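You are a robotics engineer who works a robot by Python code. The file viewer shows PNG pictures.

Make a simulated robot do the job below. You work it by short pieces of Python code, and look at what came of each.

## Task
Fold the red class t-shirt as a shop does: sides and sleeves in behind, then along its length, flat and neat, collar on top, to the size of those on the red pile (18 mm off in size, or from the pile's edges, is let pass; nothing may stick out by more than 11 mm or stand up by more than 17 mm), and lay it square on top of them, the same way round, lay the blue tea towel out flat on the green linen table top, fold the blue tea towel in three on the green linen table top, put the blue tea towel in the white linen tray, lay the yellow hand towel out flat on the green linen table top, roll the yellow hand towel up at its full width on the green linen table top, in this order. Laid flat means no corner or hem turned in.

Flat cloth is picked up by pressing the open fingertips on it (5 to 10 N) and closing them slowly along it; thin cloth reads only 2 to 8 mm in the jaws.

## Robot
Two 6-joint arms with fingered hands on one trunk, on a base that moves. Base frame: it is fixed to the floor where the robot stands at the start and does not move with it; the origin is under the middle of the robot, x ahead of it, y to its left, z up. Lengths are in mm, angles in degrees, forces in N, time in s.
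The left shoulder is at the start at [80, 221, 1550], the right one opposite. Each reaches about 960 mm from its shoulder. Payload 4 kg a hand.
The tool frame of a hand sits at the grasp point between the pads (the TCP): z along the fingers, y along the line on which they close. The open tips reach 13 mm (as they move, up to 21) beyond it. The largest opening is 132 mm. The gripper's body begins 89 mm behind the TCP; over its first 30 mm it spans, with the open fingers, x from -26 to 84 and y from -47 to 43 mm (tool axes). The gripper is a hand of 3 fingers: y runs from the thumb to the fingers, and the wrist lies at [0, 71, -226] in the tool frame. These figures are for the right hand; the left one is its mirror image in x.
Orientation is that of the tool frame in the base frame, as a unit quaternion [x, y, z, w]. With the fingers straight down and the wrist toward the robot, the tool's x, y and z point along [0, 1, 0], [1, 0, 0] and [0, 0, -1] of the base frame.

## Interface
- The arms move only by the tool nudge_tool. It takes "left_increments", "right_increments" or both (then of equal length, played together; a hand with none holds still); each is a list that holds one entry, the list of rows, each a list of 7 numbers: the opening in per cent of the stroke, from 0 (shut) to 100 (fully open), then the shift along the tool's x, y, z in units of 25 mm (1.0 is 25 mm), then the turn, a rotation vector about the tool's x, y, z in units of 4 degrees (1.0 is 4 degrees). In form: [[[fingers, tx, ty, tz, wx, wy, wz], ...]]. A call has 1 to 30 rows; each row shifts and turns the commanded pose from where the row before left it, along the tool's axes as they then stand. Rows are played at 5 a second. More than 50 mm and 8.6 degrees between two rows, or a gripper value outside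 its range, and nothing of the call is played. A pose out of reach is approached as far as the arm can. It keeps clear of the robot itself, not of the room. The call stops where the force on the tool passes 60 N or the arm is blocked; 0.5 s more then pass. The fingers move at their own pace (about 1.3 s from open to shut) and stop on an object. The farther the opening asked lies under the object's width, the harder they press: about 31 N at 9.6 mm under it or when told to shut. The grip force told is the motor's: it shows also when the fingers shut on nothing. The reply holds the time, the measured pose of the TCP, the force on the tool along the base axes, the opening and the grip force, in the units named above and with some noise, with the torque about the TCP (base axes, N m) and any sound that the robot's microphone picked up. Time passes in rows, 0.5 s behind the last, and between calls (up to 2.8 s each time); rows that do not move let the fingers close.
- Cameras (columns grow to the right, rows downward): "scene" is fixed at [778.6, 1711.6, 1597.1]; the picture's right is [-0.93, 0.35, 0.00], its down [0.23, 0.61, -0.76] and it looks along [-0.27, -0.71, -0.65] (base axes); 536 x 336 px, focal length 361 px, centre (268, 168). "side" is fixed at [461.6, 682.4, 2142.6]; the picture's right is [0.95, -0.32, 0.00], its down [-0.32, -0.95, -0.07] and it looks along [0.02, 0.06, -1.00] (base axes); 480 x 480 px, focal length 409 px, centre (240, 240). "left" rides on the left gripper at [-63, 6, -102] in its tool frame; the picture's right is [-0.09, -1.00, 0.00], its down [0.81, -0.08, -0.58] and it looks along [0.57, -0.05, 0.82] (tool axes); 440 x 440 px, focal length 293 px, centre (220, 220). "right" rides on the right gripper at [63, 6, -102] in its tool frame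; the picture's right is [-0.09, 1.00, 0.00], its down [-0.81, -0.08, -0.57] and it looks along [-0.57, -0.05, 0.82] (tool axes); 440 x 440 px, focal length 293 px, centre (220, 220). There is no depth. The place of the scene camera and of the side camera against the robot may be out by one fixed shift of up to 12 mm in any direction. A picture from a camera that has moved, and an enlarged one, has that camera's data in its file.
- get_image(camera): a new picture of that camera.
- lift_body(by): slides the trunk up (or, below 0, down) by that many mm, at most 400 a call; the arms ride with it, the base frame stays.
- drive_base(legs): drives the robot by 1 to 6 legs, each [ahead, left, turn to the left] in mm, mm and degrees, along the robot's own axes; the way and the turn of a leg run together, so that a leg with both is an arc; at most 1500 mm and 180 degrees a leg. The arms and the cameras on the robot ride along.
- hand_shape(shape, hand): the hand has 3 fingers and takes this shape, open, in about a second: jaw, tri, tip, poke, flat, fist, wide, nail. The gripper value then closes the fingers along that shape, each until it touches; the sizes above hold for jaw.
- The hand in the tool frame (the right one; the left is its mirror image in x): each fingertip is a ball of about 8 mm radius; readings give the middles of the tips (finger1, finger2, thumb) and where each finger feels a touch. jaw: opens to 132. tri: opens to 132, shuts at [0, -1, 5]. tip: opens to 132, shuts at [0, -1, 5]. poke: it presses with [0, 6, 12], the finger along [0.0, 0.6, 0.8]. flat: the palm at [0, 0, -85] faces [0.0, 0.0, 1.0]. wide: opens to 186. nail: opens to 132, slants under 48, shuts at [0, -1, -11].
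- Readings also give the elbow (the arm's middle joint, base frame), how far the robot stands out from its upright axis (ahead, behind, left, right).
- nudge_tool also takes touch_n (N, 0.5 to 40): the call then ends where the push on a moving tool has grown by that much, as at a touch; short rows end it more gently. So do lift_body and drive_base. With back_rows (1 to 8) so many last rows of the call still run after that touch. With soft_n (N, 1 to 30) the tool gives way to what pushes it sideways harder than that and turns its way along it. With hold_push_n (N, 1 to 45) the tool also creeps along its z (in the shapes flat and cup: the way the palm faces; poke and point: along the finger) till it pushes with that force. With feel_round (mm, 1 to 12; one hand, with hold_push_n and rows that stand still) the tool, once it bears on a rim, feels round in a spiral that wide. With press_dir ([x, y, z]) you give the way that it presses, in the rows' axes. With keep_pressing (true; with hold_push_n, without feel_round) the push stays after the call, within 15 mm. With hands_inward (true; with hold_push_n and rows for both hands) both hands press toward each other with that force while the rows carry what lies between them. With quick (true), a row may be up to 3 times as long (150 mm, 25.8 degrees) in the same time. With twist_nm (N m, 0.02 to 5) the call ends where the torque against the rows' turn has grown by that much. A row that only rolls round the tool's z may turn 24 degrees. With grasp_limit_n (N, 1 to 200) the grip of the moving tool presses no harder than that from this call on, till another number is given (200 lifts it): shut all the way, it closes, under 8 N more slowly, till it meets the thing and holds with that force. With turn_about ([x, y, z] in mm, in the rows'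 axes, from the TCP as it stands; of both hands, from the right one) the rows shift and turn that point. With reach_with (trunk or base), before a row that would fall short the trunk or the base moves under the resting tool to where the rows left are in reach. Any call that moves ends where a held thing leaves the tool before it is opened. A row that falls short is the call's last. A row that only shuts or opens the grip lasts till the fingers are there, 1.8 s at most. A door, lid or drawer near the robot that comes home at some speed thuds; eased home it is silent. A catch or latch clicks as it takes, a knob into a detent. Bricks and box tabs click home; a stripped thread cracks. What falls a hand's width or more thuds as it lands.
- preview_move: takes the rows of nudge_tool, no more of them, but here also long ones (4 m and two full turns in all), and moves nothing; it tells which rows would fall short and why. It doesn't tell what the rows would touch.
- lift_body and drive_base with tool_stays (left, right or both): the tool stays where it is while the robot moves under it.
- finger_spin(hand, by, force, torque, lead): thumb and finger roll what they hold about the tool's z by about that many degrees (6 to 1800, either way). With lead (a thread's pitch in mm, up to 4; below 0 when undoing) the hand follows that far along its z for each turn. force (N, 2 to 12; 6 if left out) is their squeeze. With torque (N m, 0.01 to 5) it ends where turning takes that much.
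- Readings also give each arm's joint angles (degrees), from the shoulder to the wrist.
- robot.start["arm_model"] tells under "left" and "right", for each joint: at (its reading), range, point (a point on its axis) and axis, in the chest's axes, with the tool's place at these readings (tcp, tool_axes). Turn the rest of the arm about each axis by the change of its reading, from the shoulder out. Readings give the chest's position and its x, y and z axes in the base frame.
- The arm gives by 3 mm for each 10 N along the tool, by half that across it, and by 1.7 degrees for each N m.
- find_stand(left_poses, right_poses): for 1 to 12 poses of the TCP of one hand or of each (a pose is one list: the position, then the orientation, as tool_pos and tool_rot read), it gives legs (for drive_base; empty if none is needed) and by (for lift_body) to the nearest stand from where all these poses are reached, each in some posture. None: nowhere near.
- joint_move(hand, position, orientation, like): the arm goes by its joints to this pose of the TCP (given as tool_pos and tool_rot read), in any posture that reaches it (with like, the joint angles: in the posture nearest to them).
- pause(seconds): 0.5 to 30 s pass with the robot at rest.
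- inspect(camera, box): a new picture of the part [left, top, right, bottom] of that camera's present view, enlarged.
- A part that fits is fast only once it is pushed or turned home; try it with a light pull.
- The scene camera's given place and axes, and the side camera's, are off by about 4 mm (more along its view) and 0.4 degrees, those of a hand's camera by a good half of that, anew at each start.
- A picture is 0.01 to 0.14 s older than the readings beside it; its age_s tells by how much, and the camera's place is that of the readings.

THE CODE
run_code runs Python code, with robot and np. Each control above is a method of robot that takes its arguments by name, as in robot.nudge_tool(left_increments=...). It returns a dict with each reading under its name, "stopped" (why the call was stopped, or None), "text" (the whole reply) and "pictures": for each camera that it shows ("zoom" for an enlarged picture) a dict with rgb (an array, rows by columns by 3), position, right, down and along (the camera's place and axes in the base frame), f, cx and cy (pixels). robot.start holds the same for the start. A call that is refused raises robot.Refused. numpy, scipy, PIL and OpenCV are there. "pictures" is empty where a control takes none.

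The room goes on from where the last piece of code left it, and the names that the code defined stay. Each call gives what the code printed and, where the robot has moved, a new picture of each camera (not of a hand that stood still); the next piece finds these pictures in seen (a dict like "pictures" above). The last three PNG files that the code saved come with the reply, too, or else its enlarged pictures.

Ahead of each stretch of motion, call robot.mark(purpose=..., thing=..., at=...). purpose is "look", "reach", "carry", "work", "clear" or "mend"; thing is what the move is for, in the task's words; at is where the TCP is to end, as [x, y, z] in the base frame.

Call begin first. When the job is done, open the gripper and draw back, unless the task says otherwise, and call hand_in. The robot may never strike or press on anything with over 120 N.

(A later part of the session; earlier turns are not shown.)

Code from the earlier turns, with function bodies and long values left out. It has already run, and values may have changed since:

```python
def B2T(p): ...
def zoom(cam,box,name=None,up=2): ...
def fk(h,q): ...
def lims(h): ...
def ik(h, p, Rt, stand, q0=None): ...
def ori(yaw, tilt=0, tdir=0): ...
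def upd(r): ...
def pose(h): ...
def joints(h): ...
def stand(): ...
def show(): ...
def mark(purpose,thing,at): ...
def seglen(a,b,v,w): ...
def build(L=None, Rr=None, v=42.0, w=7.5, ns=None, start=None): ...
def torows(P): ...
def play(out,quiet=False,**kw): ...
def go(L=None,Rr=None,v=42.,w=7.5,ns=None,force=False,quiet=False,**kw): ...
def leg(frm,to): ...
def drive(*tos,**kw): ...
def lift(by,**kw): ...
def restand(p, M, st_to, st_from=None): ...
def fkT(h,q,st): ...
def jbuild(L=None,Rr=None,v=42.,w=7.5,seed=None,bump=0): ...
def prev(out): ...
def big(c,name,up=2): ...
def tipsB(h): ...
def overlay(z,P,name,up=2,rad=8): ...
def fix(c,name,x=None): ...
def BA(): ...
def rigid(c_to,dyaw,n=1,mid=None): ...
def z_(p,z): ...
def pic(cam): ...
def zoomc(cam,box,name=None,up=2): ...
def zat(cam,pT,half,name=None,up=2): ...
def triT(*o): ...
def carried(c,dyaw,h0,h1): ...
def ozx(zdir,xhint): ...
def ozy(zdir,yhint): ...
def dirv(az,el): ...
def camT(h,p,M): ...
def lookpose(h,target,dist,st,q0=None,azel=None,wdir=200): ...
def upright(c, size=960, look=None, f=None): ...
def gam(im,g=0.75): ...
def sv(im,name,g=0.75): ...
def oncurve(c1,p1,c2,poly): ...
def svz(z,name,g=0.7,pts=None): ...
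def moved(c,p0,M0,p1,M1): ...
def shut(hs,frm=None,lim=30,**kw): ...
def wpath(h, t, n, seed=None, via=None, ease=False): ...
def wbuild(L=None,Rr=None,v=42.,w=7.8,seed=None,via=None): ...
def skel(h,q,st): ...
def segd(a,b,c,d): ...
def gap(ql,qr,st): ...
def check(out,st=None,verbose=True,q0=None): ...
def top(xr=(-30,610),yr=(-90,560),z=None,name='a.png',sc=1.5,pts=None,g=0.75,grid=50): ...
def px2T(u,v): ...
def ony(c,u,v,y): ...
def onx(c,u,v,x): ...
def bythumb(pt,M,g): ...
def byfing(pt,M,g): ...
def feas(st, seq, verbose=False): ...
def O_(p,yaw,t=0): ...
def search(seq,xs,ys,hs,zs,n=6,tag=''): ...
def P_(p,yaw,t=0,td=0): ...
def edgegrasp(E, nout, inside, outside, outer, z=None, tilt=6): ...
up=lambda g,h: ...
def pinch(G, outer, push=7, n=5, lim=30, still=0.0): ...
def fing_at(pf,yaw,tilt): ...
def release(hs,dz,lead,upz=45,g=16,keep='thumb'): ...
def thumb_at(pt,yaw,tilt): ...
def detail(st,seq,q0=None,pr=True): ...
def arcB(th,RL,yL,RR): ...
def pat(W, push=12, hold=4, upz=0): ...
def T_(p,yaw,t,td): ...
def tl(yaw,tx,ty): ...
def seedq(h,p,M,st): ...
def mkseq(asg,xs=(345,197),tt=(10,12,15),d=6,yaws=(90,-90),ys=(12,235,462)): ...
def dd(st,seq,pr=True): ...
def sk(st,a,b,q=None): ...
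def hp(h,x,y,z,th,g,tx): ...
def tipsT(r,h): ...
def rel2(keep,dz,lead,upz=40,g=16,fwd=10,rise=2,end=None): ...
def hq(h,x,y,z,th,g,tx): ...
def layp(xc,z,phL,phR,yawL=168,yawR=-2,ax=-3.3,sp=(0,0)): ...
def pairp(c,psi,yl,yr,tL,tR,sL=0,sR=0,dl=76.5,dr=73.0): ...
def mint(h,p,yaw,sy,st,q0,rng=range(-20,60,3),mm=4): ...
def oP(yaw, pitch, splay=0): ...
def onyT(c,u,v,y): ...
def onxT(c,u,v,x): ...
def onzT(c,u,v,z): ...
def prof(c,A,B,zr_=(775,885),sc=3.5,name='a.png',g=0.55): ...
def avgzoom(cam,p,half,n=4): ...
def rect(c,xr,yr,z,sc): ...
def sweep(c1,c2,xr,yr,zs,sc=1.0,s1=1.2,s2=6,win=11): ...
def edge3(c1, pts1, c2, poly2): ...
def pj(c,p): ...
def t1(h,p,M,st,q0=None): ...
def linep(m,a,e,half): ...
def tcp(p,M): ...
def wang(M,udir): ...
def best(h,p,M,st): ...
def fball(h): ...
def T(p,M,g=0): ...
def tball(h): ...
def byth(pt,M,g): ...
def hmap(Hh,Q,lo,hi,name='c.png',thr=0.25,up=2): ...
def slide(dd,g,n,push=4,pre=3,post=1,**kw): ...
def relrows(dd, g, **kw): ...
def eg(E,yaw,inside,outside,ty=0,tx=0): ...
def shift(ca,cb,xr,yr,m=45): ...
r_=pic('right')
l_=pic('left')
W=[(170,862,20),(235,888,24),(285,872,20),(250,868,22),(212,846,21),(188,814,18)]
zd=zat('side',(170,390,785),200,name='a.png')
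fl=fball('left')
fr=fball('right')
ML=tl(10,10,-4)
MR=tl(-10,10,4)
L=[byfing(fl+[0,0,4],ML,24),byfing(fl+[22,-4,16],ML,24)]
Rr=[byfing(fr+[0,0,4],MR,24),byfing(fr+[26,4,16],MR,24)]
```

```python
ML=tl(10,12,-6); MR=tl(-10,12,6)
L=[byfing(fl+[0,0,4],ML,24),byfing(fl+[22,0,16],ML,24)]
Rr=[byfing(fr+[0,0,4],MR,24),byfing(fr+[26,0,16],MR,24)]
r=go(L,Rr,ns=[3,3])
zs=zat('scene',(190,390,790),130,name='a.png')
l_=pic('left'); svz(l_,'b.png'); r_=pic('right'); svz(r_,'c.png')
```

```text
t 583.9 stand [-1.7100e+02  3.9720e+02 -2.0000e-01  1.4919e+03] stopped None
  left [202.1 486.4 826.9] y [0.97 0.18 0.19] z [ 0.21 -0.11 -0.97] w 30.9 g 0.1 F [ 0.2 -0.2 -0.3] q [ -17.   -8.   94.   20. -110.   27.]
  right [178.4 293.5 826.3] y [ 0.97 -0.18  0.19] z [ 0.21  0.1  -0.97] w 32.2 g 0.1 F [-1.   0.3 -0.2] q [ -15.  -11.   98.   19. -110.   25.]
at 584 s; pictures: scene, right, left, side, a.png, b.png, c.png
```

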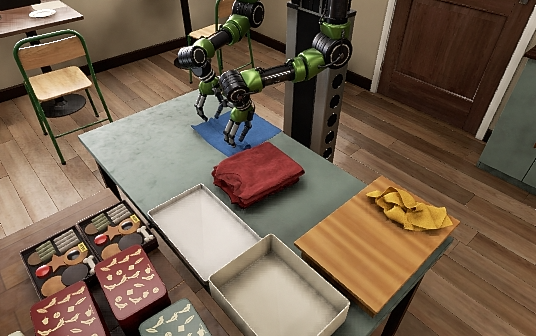

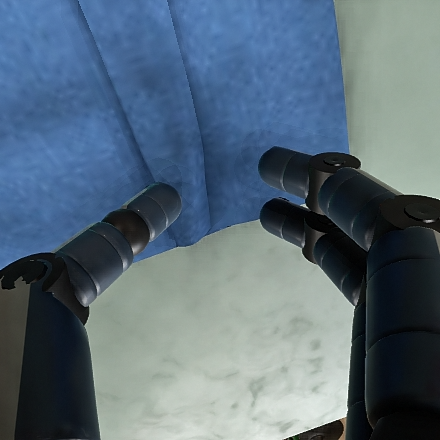

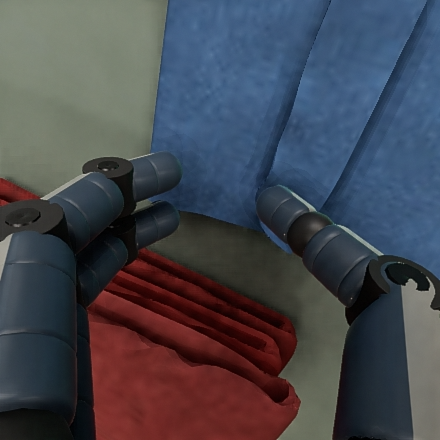

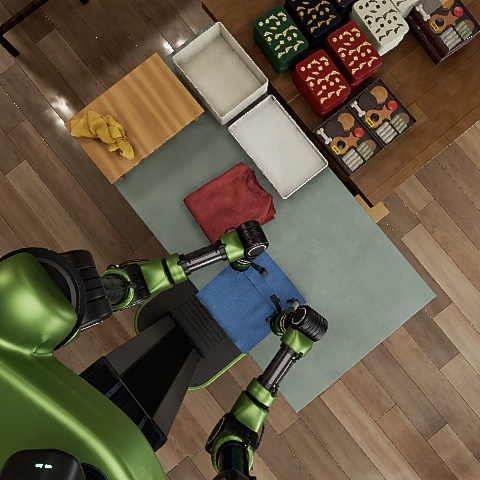

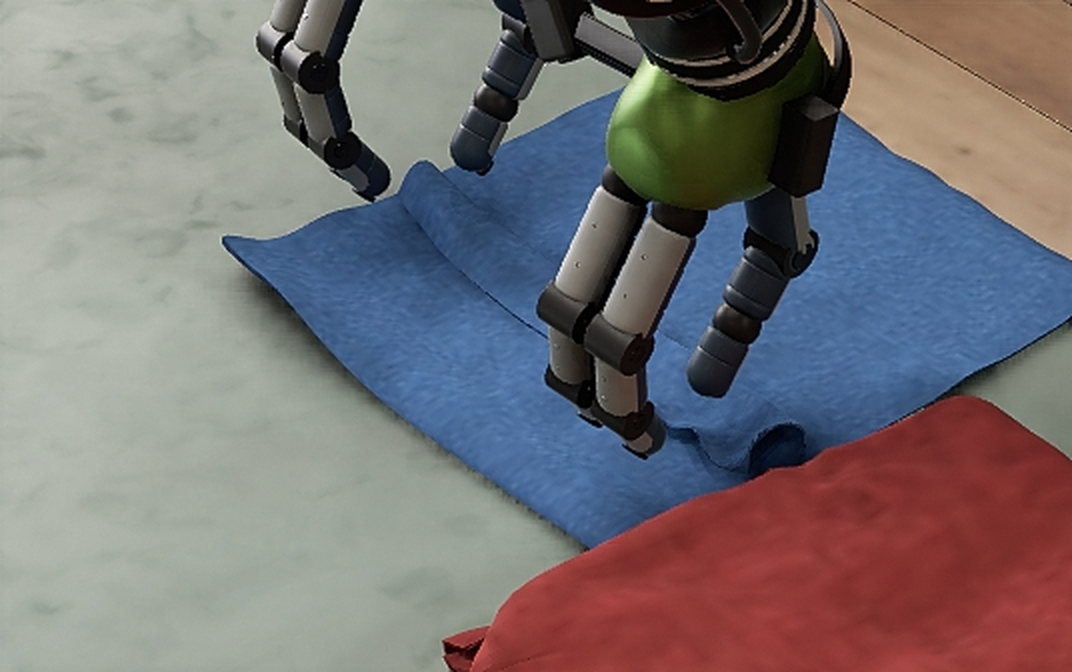

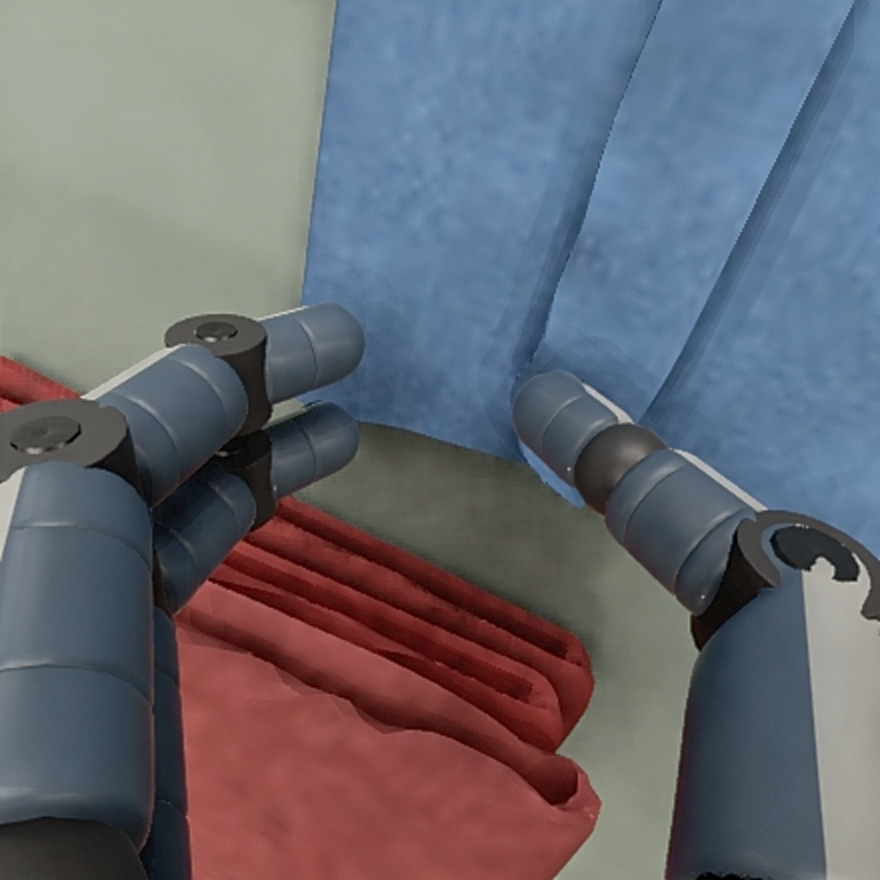

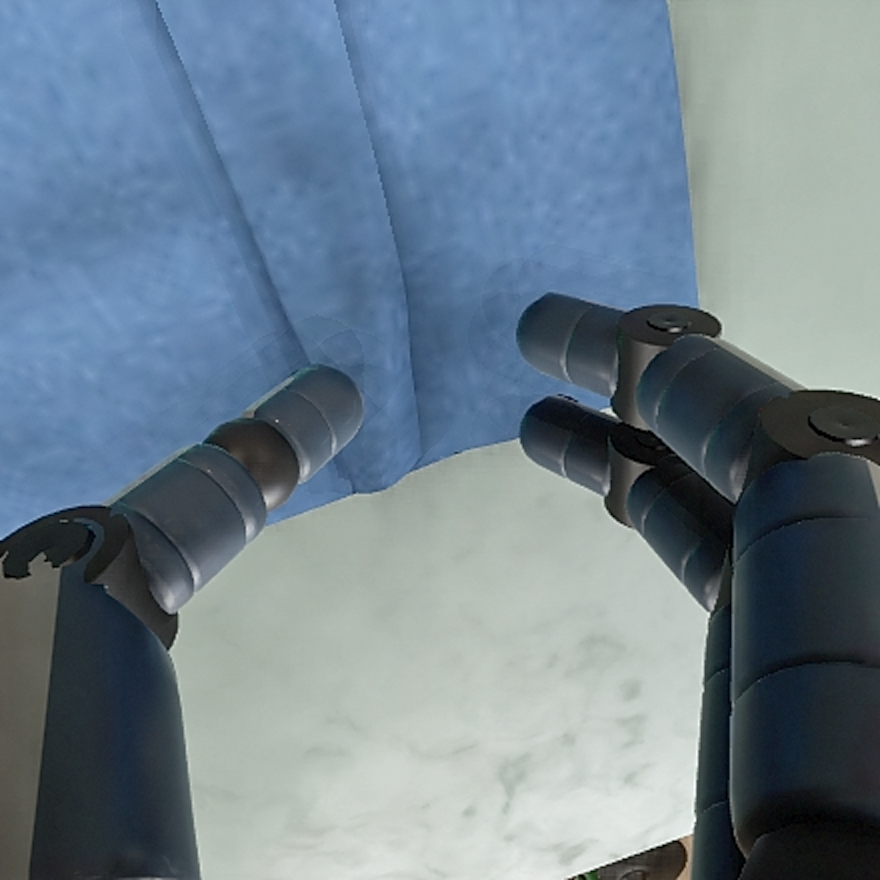

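```python
z1=zat('scene',(180,490,795),40,name='a.png'); z2=zat('scene',(175,290,795),45,name='b.png')
z3=zoomc('left',(200,60,400,260),name='c.png')
```

```text
at 584 s; pictures: a.png, b.png, c.png
```

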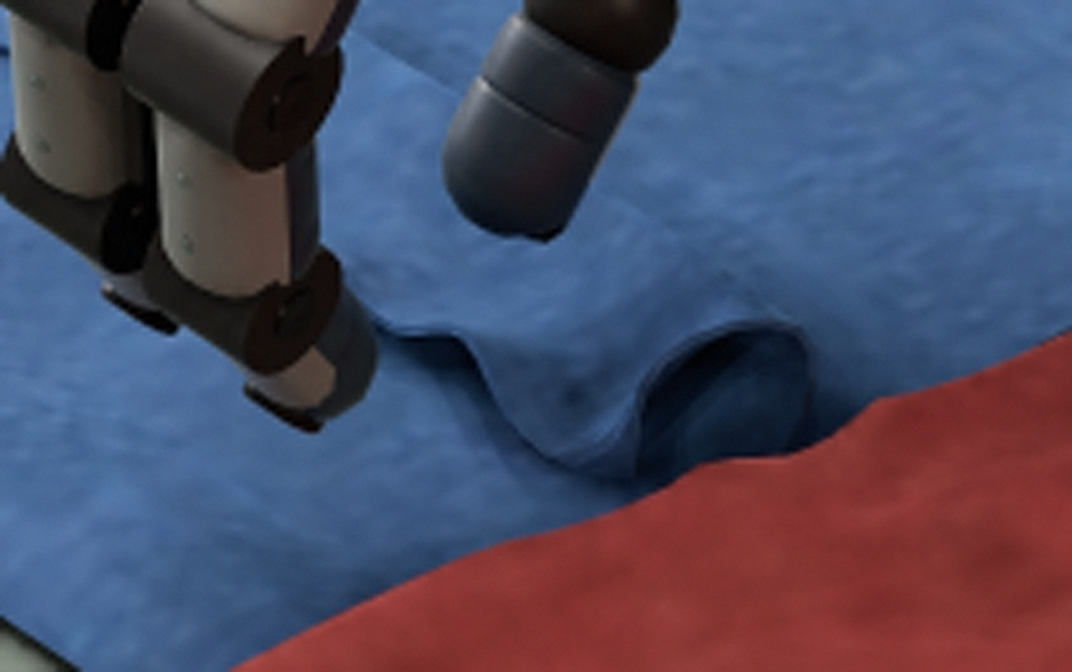

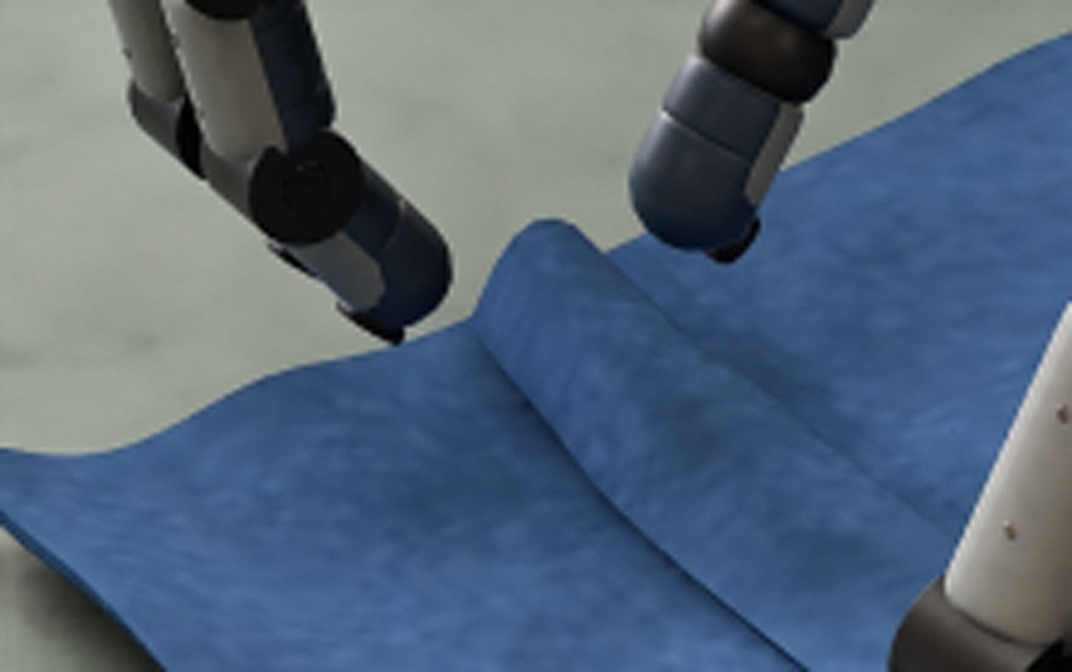

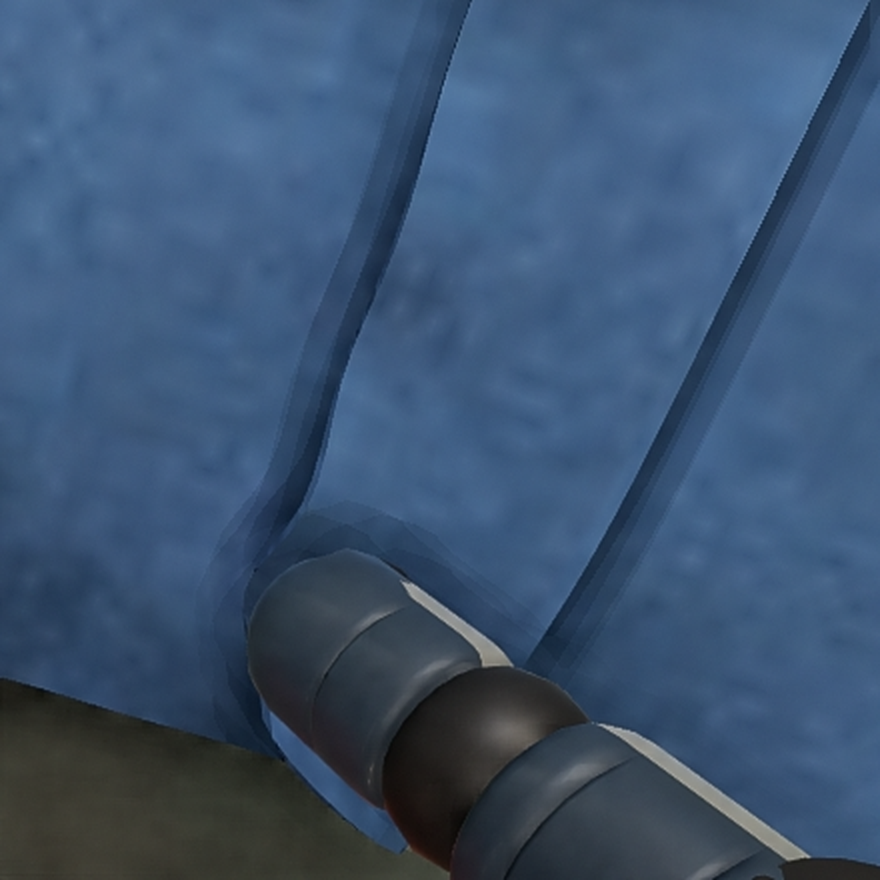

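```python
z4=zoomc('right',(140,170,260,290),name='a.png')
poly_s=[(470,320),(485,285),(505,250),(530,224),(555,218),(580,228),(607,254)]
print('end',edge3(z2,poly_s,r_,[(420,467),(405,476),(390,487),(372,493),(355,493),(340,470)]))
print('edge',edge3(z2,[(500,365),(560,440),(620,510),(700,580),(790,655)],r_,[(420,467),(413,380),(408,300),(385,200),(360,90),(335,0)]))
print('bottom edge',onzT(z2,607,254,782),onzT(z2,660,232,782),onzT(r_,355,493,782),onzT(r_,270,523,782))
print('flap edge',triT((z2,470,320),(r_,420,467)))
```

```text
end [(array([165.1, 253.1, 777.8]), [0.0, 0.0]), (array([164.2, 256.9, 785. ]), [0.0, 0.0]), (array([161.7, 259.2, 790.8]), [0.0, 0.0]), (array([157.9, 260.3, 793.9]), [0.0, 0.0]), (array([153.8, 260.2, 793.1]), [0.0, 0.0]), (array([149.7, 259.7, 789.5]), [0.0, 0.0]), (array([148.4, 263.9, 786.6]), [0.0, 0.0])]
edge [(array([173. , 273. , 783.8]), [0.0, 0.0]), (array([178. , 294.5, 784.6]), [0.0, 0.0]), (array([181.4, 313.3, 784.4]), [0.0, 0.0]), (array([183. , 334.1, 784.5]), [0.0, 0.0]), (array([184.7, 356.8, 785. ]), [0.0, 0.0])]
bottom edge [144.7 257.7 782. ] [136.  258.1 782. ] [148.6 255.2 782. ] [121.9 254.8 782. ]
flap edge (array([168.7, 257.3, 781.9]), [1.1, 1.1])
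at 584 s; pictures: a.png
```

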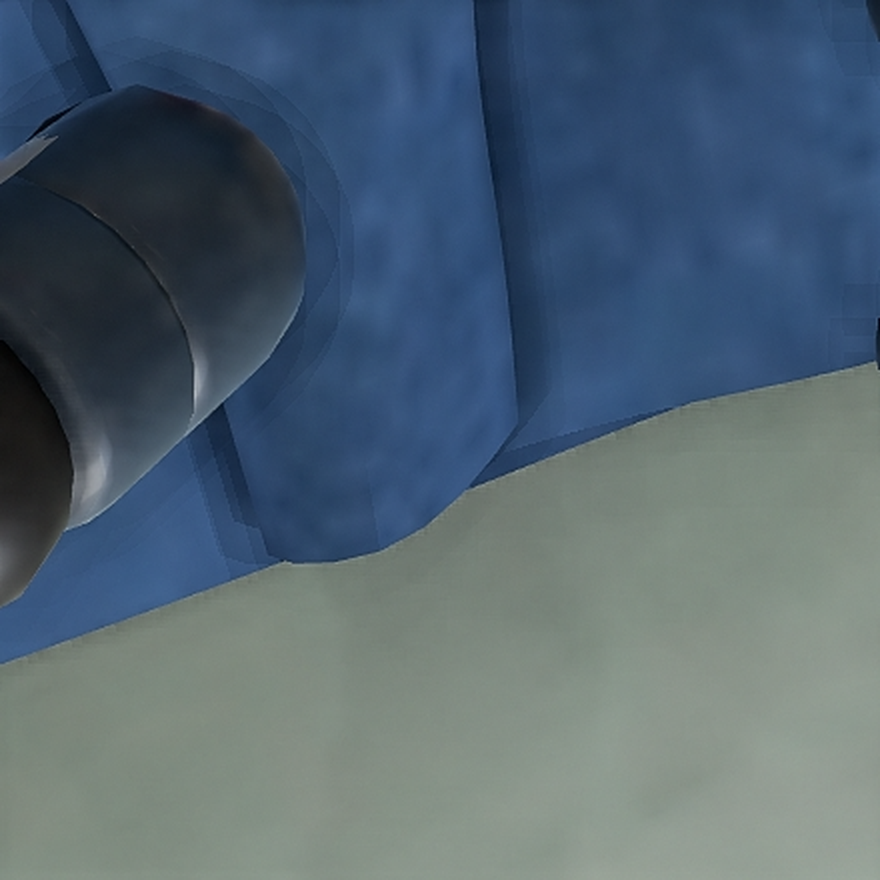

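```python
zd=zat('side',(220,390,785),160,name='a.png'); zs=zat('scene',(240,390,790),110,name='b.png')
```

```text
at 584 s; pictures: a.png, b.png
```

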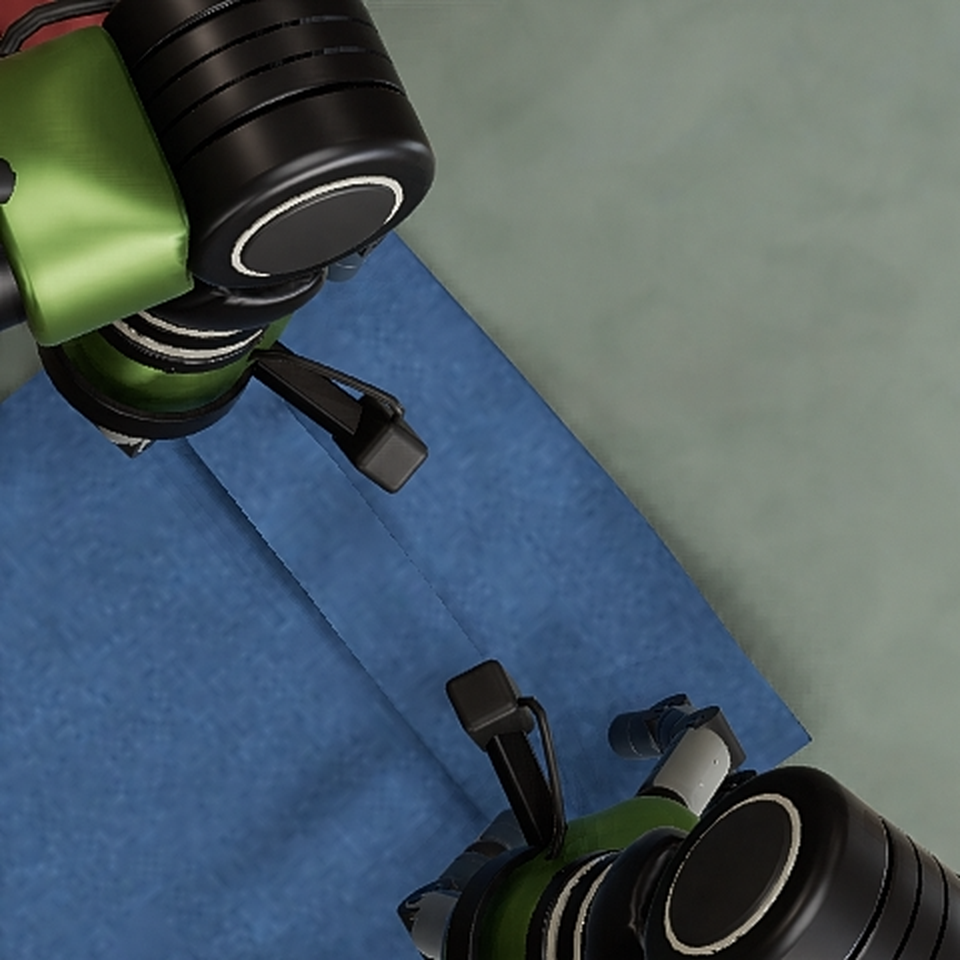

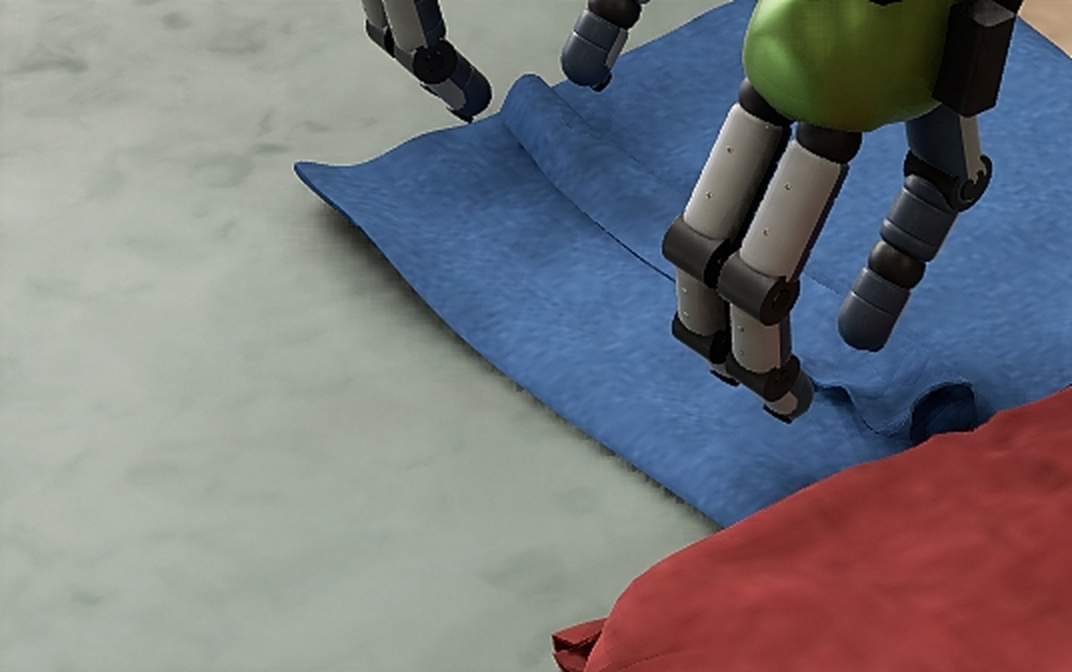

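```python
print(edge3(zd,[(810,740),(770,683),(720,615),(660,535),(560,420),(460,305)],zs,[(294,168),(330,203),(365,232),(430,308),(500,372),(600,445),(720,528)]))
print(onzT(l_,303,300,783),onzT(l_,325,100,783))
GL=eg((249,490),14,30,14,ty=-3,tx=-2); GR_=eg((251,290),-12,30,16,ty=3,tx=-2)
out=build([(GL[0]+[0,0,22],GL[1],GL[2]),GL],[(GR_[0]+[0,0,22],GR_[1],GR_[2]),GR_]); check(out)
```

```text
[(array([249.9, 259. , 794.5]), [0.0, 0.0]), (array([251.4, 281.6, 793.9]), [0.0, 0.0]), (array([252.8, 309.3, 793.9]), [0.1, 0.1]), (array([254.6, 341.4, 787.2]), [0.1, 0.1]), (array([253.2, 391.5, 780.4]), [0.2, 0.2]), (array([251.3, 442.5, 780.2]), [0.1, 0.1])]
[250.7 489.6 783. ] [253.7 440.3 783. ]
left rows 3 err (12.4, 2) margin (0, 1, [-15.0, -1.0, 86.0, 22.0, -115.0, 29.0]) jump 11 qend [ -13.    8.   69.   22. -114.   29.]
right rows 3 err (15.9, 2) margin (0, 1, [-15.0, -3.0, 88.0, 20.0, -115.0, 27.0]) jump 13 qend [ -13.    9.   68.   20. -115.   26.]
gap (30, 4, 4, 2)
at 584 s; pictures: none, as the robot has not moved
```

```python
mark('mend','blue tea towel',GL[0])
drive((-300,398,0),tool_stays='both')
GL=eg((250.5,490),16,30,14,ty=-3,tx=-1); GR_=eg((251,290),-14,30,16,ty=3,tx=-1)
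r=go([(GL[0]+[0,0,20],tl(16,4,-4),GL[2])],[(GR_[0]+[0,0,22],tl(-14,4,4),GR_[2])],quiet=True)
r=pinch({'left':GL,'right':GR_},'fing',push=6,n=6,lim=22,still=0.2)
z2=zoomc('left',(130,100,350,320),name='a.png'); z3=zoomc('right',(90,100,310,320),name='b.png')
```

```text
t 587.2 stand [-299.8  401.     0.  1492.9] stopped None
  left [204.1 488.3 826.3] y [0.97 0.18 0.18] z [ 0.21 -0.1  -0.97] w 30.9 g 0.0 F [ 0.5 -0.2 -0.8] q [ -12.   12.   72.   18. -108.   21.]
  right [179.8 293.3 826. ] y [ 0.97 -0.18  0.19] z [ 0.21  0.1  -0.97] w 32.2 g 0.1 F [-0.4 -0.  -0.4] q [ -10.    8.   77.   17. -110.   20.]
t 592.2 stand [-299.7  400.9    0.  1493.2] stopped None
  left [234.4 483.5 792.8] y [ 0.96  0.28 -0.03] z [-0.01 -0.05 -1.  ] w 6.2 g 21.6 F [1.5 0.8 7.1] q [-11.  36.  27.  20. -99.  23.]
  right [235.2 295.1 793.3] y [ 0.97 -0.24 -0.03] z [-0.02  0.05 -1.  ] w 9.1 g 21.5 F [ 2.9 -0.2  6.5] q [ -10.   35.   28.   17. -101.   20.]
left [[-12.0, 3.8, 2.4], [11.4, 4.1, 1.0], [-0.7, -2.7, -0.8]] None
right [[12.2, 6.9, 2.8], [-12.5, 7.2, 2.9], [-0.7, -4.3, 0.2]] [None, [-15.6, 4.7, 11.1], None]
at 592 s; pictures: scene, right, left, side, a.png, b.png
```

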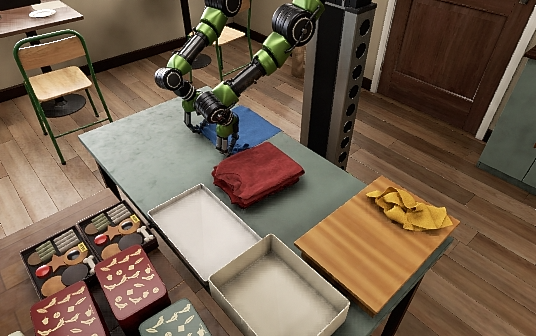

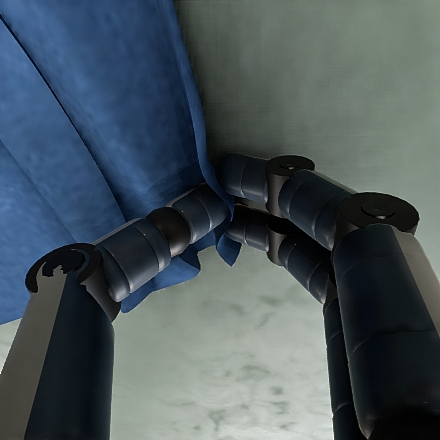

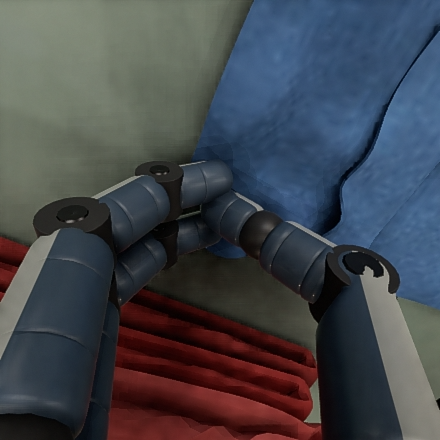

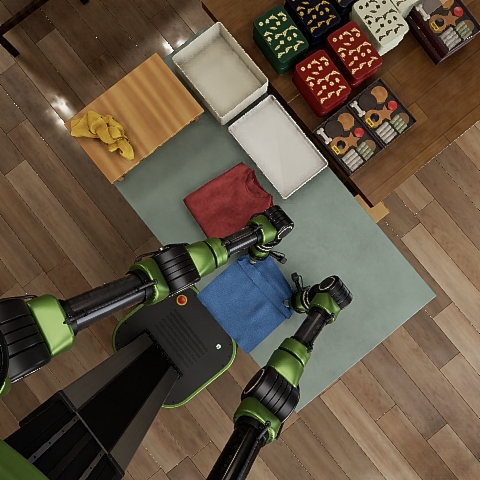

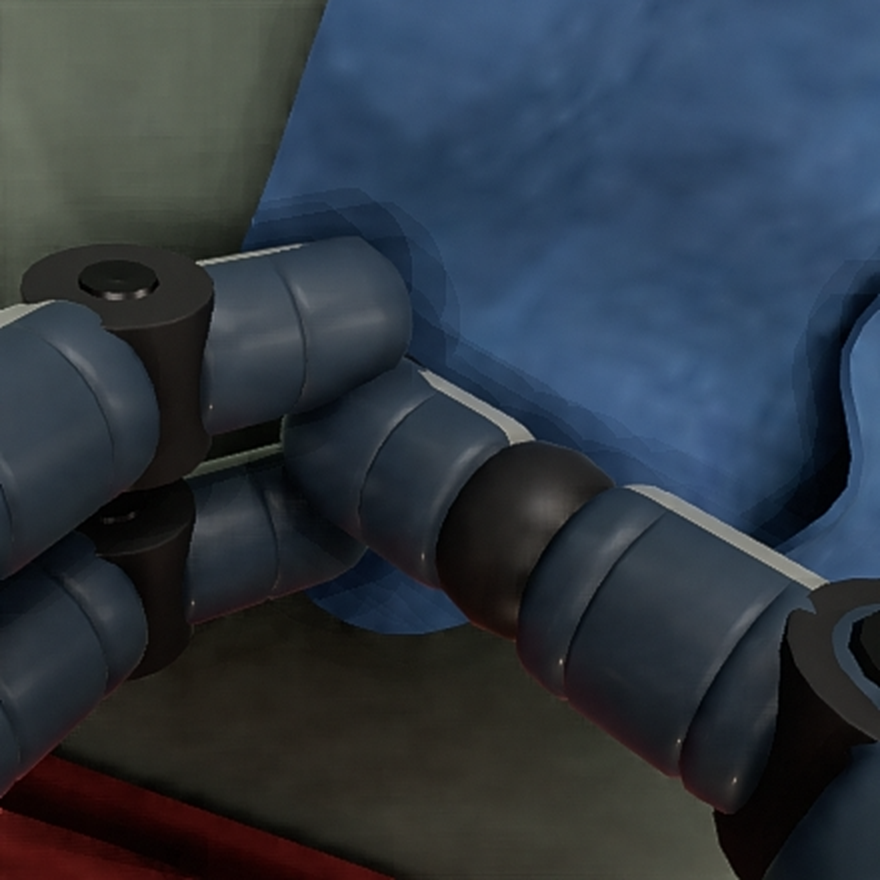

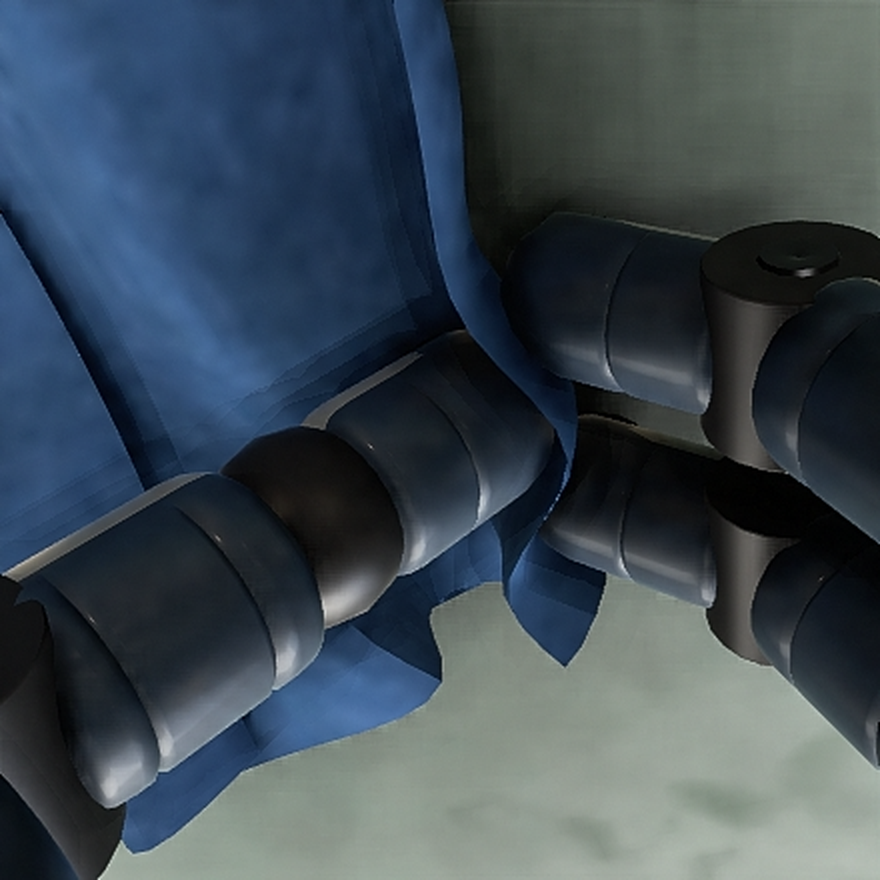

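```python
W=[(234,812,4),(215,860,18),(170,910,32),(128,935,42)]
L=[((x,486+(0,1,1,1)[i],z),tl(12,tx,-5),0) for i,(x,z,tx) in enumerate(W)]; Rr=[((x,293-(0,1,1,1)[i],z),tl(-12,tx,5),0) for i,(x,z,tx) in enumerate(W)]
mark('mend','blue tea towel',L[-1][0])
r=go(L,Rr,v=20,w=6)
l_=pic('left'); svz(l_,'a.png'); r_=pic('right'); svz(r_,'b.png')
zs=zat('scene',(110,390,850),150,name='c.png')
```

```text
t 595.4 stand [-299.7  400.9    0.  1493.5] stopped None
  left [126.2 489.2 935. ] y [0.74 0.24 0.63] z [ 0.66 -0.08 -0.74] w 0.1 g 22.1 F [ 0.4 -1.8 -1. ] q [-21. -18. 118.  11. -93.  30.]
  right [125.1 291.3 933.4] y [ 0.74 -0.24  0.63] z [ 0.66  0.08 -0.74] w 7.1 g 22.0 F [ 0.4  1.6 -1. ] q [-17. -19. 118.  12. -94.  26.]
at 596 s; pictures: scene, right, left, side, a.png, b.png, c.png
```

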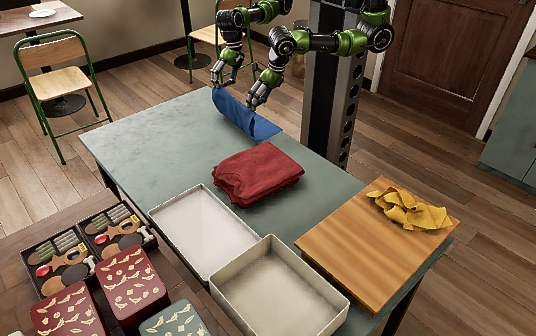

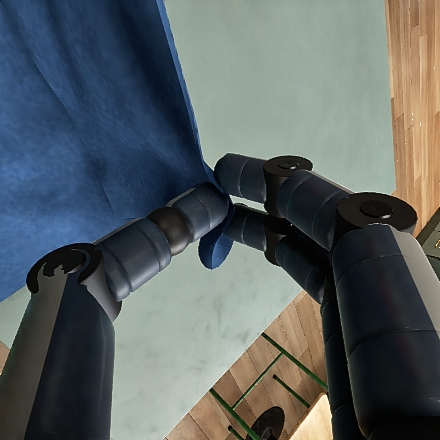

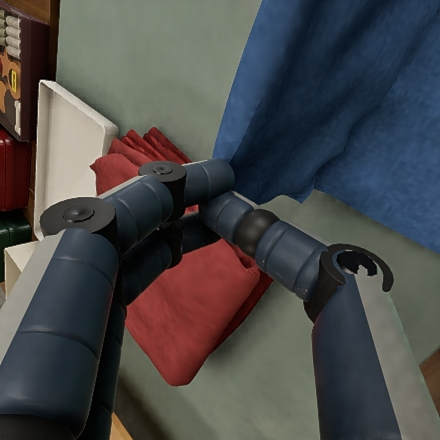

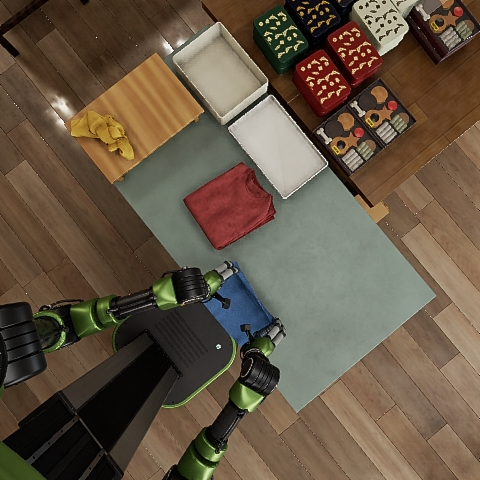

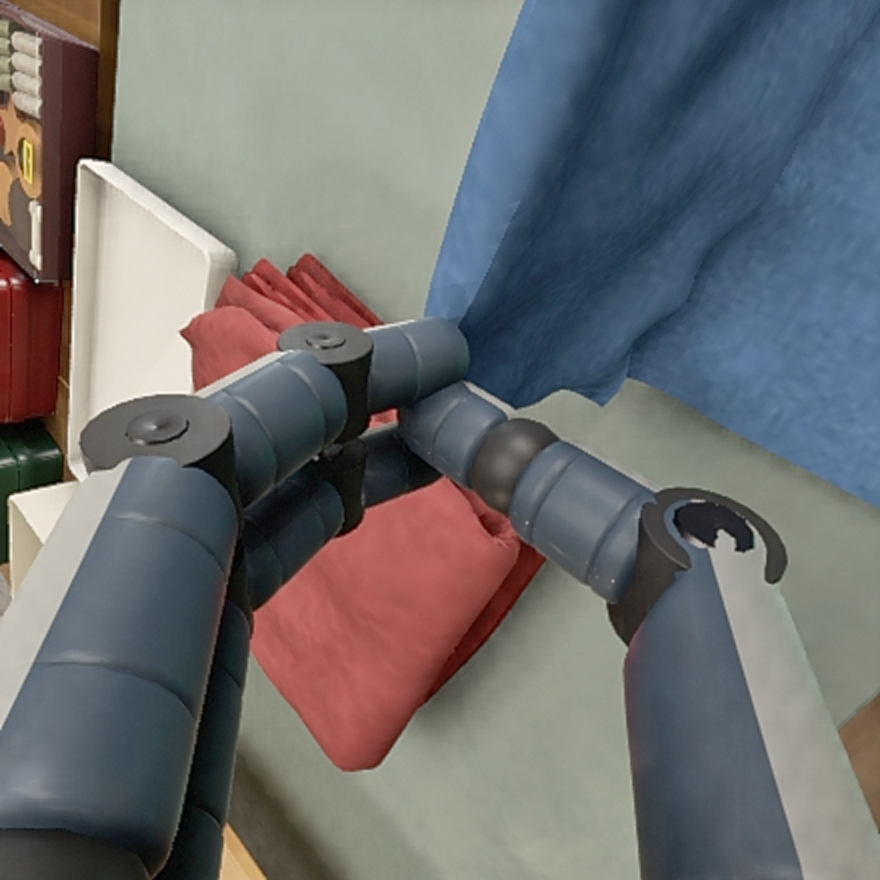

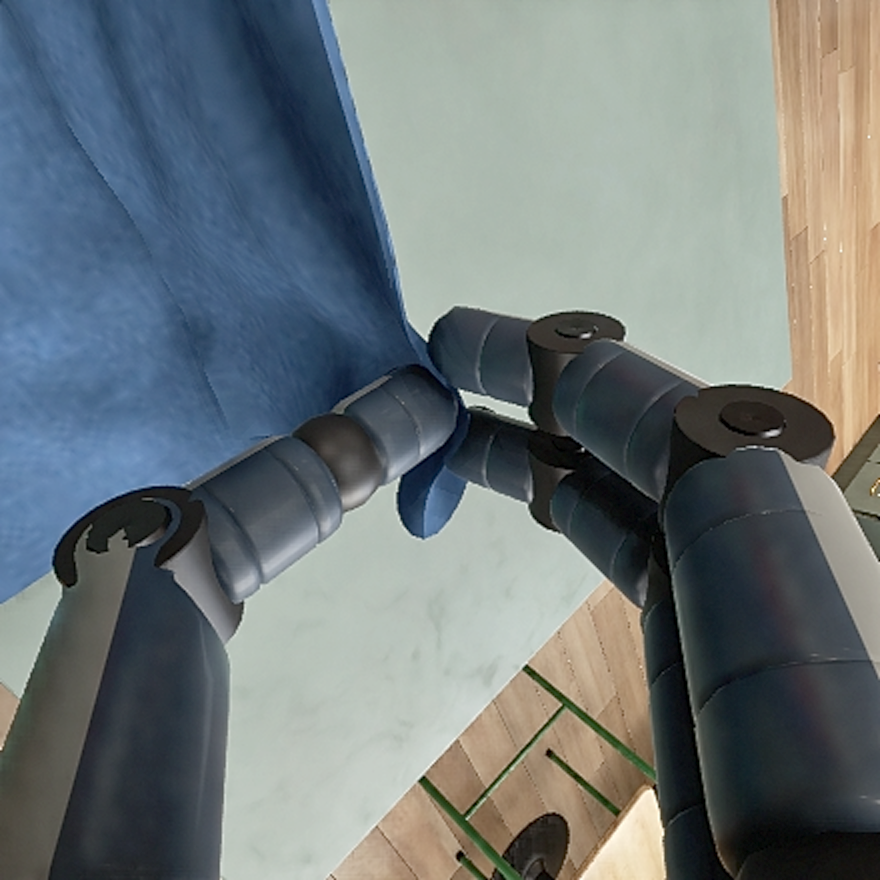

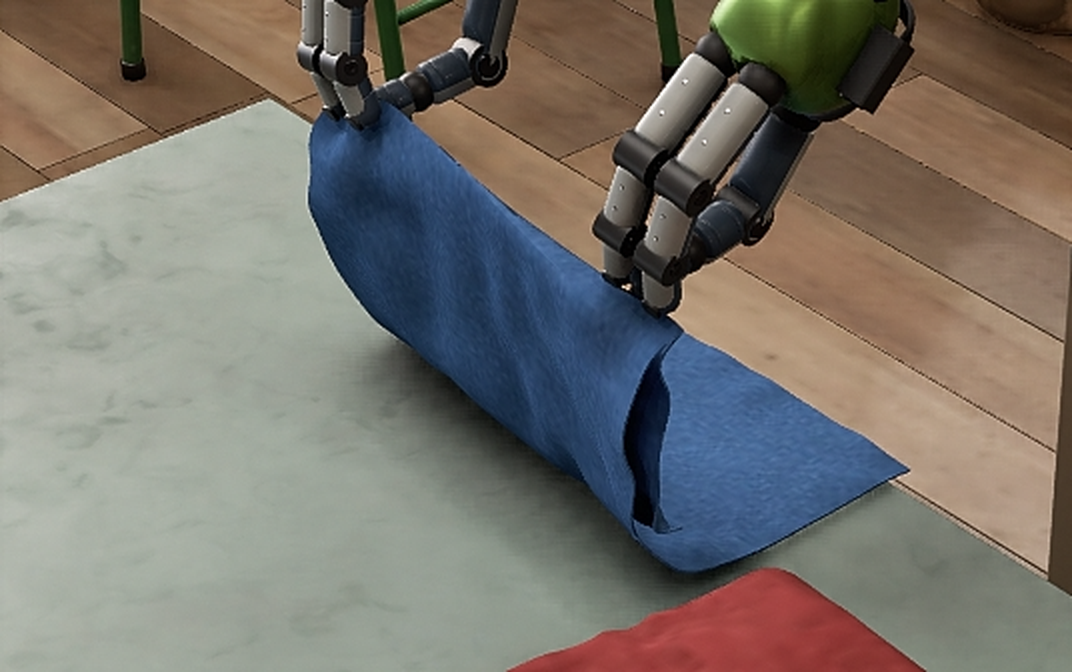

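```python
import inspect as _i
show()
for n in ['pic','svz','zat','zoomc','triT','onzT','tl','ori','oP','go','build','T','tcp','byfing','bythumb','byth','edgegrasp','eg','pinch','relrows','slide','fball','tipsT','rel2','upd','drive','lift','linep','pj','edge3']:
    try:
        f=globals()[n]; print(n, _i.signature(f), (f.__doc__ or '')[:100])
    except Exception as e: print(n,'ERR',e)
```

```text
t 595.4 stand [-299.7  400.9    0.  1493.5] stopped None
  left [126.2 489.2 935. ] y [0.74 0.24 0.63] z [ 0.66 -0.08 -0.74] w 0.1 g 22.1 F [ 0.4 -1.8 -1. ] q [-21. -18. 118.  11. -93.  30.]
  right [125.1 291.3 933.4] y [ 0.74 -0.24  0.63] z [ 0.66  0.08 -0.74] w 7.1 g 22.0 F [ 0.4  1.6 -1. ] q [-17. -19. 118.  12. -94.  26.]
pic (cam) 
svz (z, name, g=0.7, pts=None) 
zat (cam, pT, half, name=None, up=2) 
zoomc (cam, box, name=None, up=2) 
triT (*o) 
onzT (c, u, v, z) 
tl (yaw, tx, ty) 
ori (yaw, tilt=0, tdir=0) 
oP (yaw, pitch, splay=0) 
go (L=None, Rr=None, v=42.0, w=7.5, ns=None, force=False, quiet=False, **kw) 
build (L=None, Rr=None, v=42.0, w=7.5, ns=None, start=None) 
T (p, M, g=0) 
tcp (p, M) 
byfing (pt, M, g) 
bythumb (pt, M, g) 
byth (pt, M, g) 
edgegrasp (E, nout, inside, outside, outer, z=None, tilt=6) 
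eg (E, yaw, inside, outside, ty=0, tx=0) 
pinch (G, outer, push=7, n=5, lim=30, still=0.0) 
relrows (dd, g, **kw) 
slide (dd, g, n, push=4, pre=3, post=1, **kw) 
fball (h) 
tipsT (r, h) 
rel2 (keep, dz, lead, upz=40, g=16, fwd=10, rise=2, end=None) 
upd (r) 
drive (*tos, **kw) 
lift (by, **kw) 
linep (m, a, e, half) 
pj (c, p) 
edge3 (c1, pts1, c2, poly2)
at 596 s; pictures: none, as the robot has not moved
```

```python
a=zat('scene',(120,390,850),260,'a.png'); b=zat('side',(120,390,820),260,'b.png')
c=pic('left'); svz(c,'c.png')
```

```text
at 596 s; pictures: a.png, b.png, c.png
```

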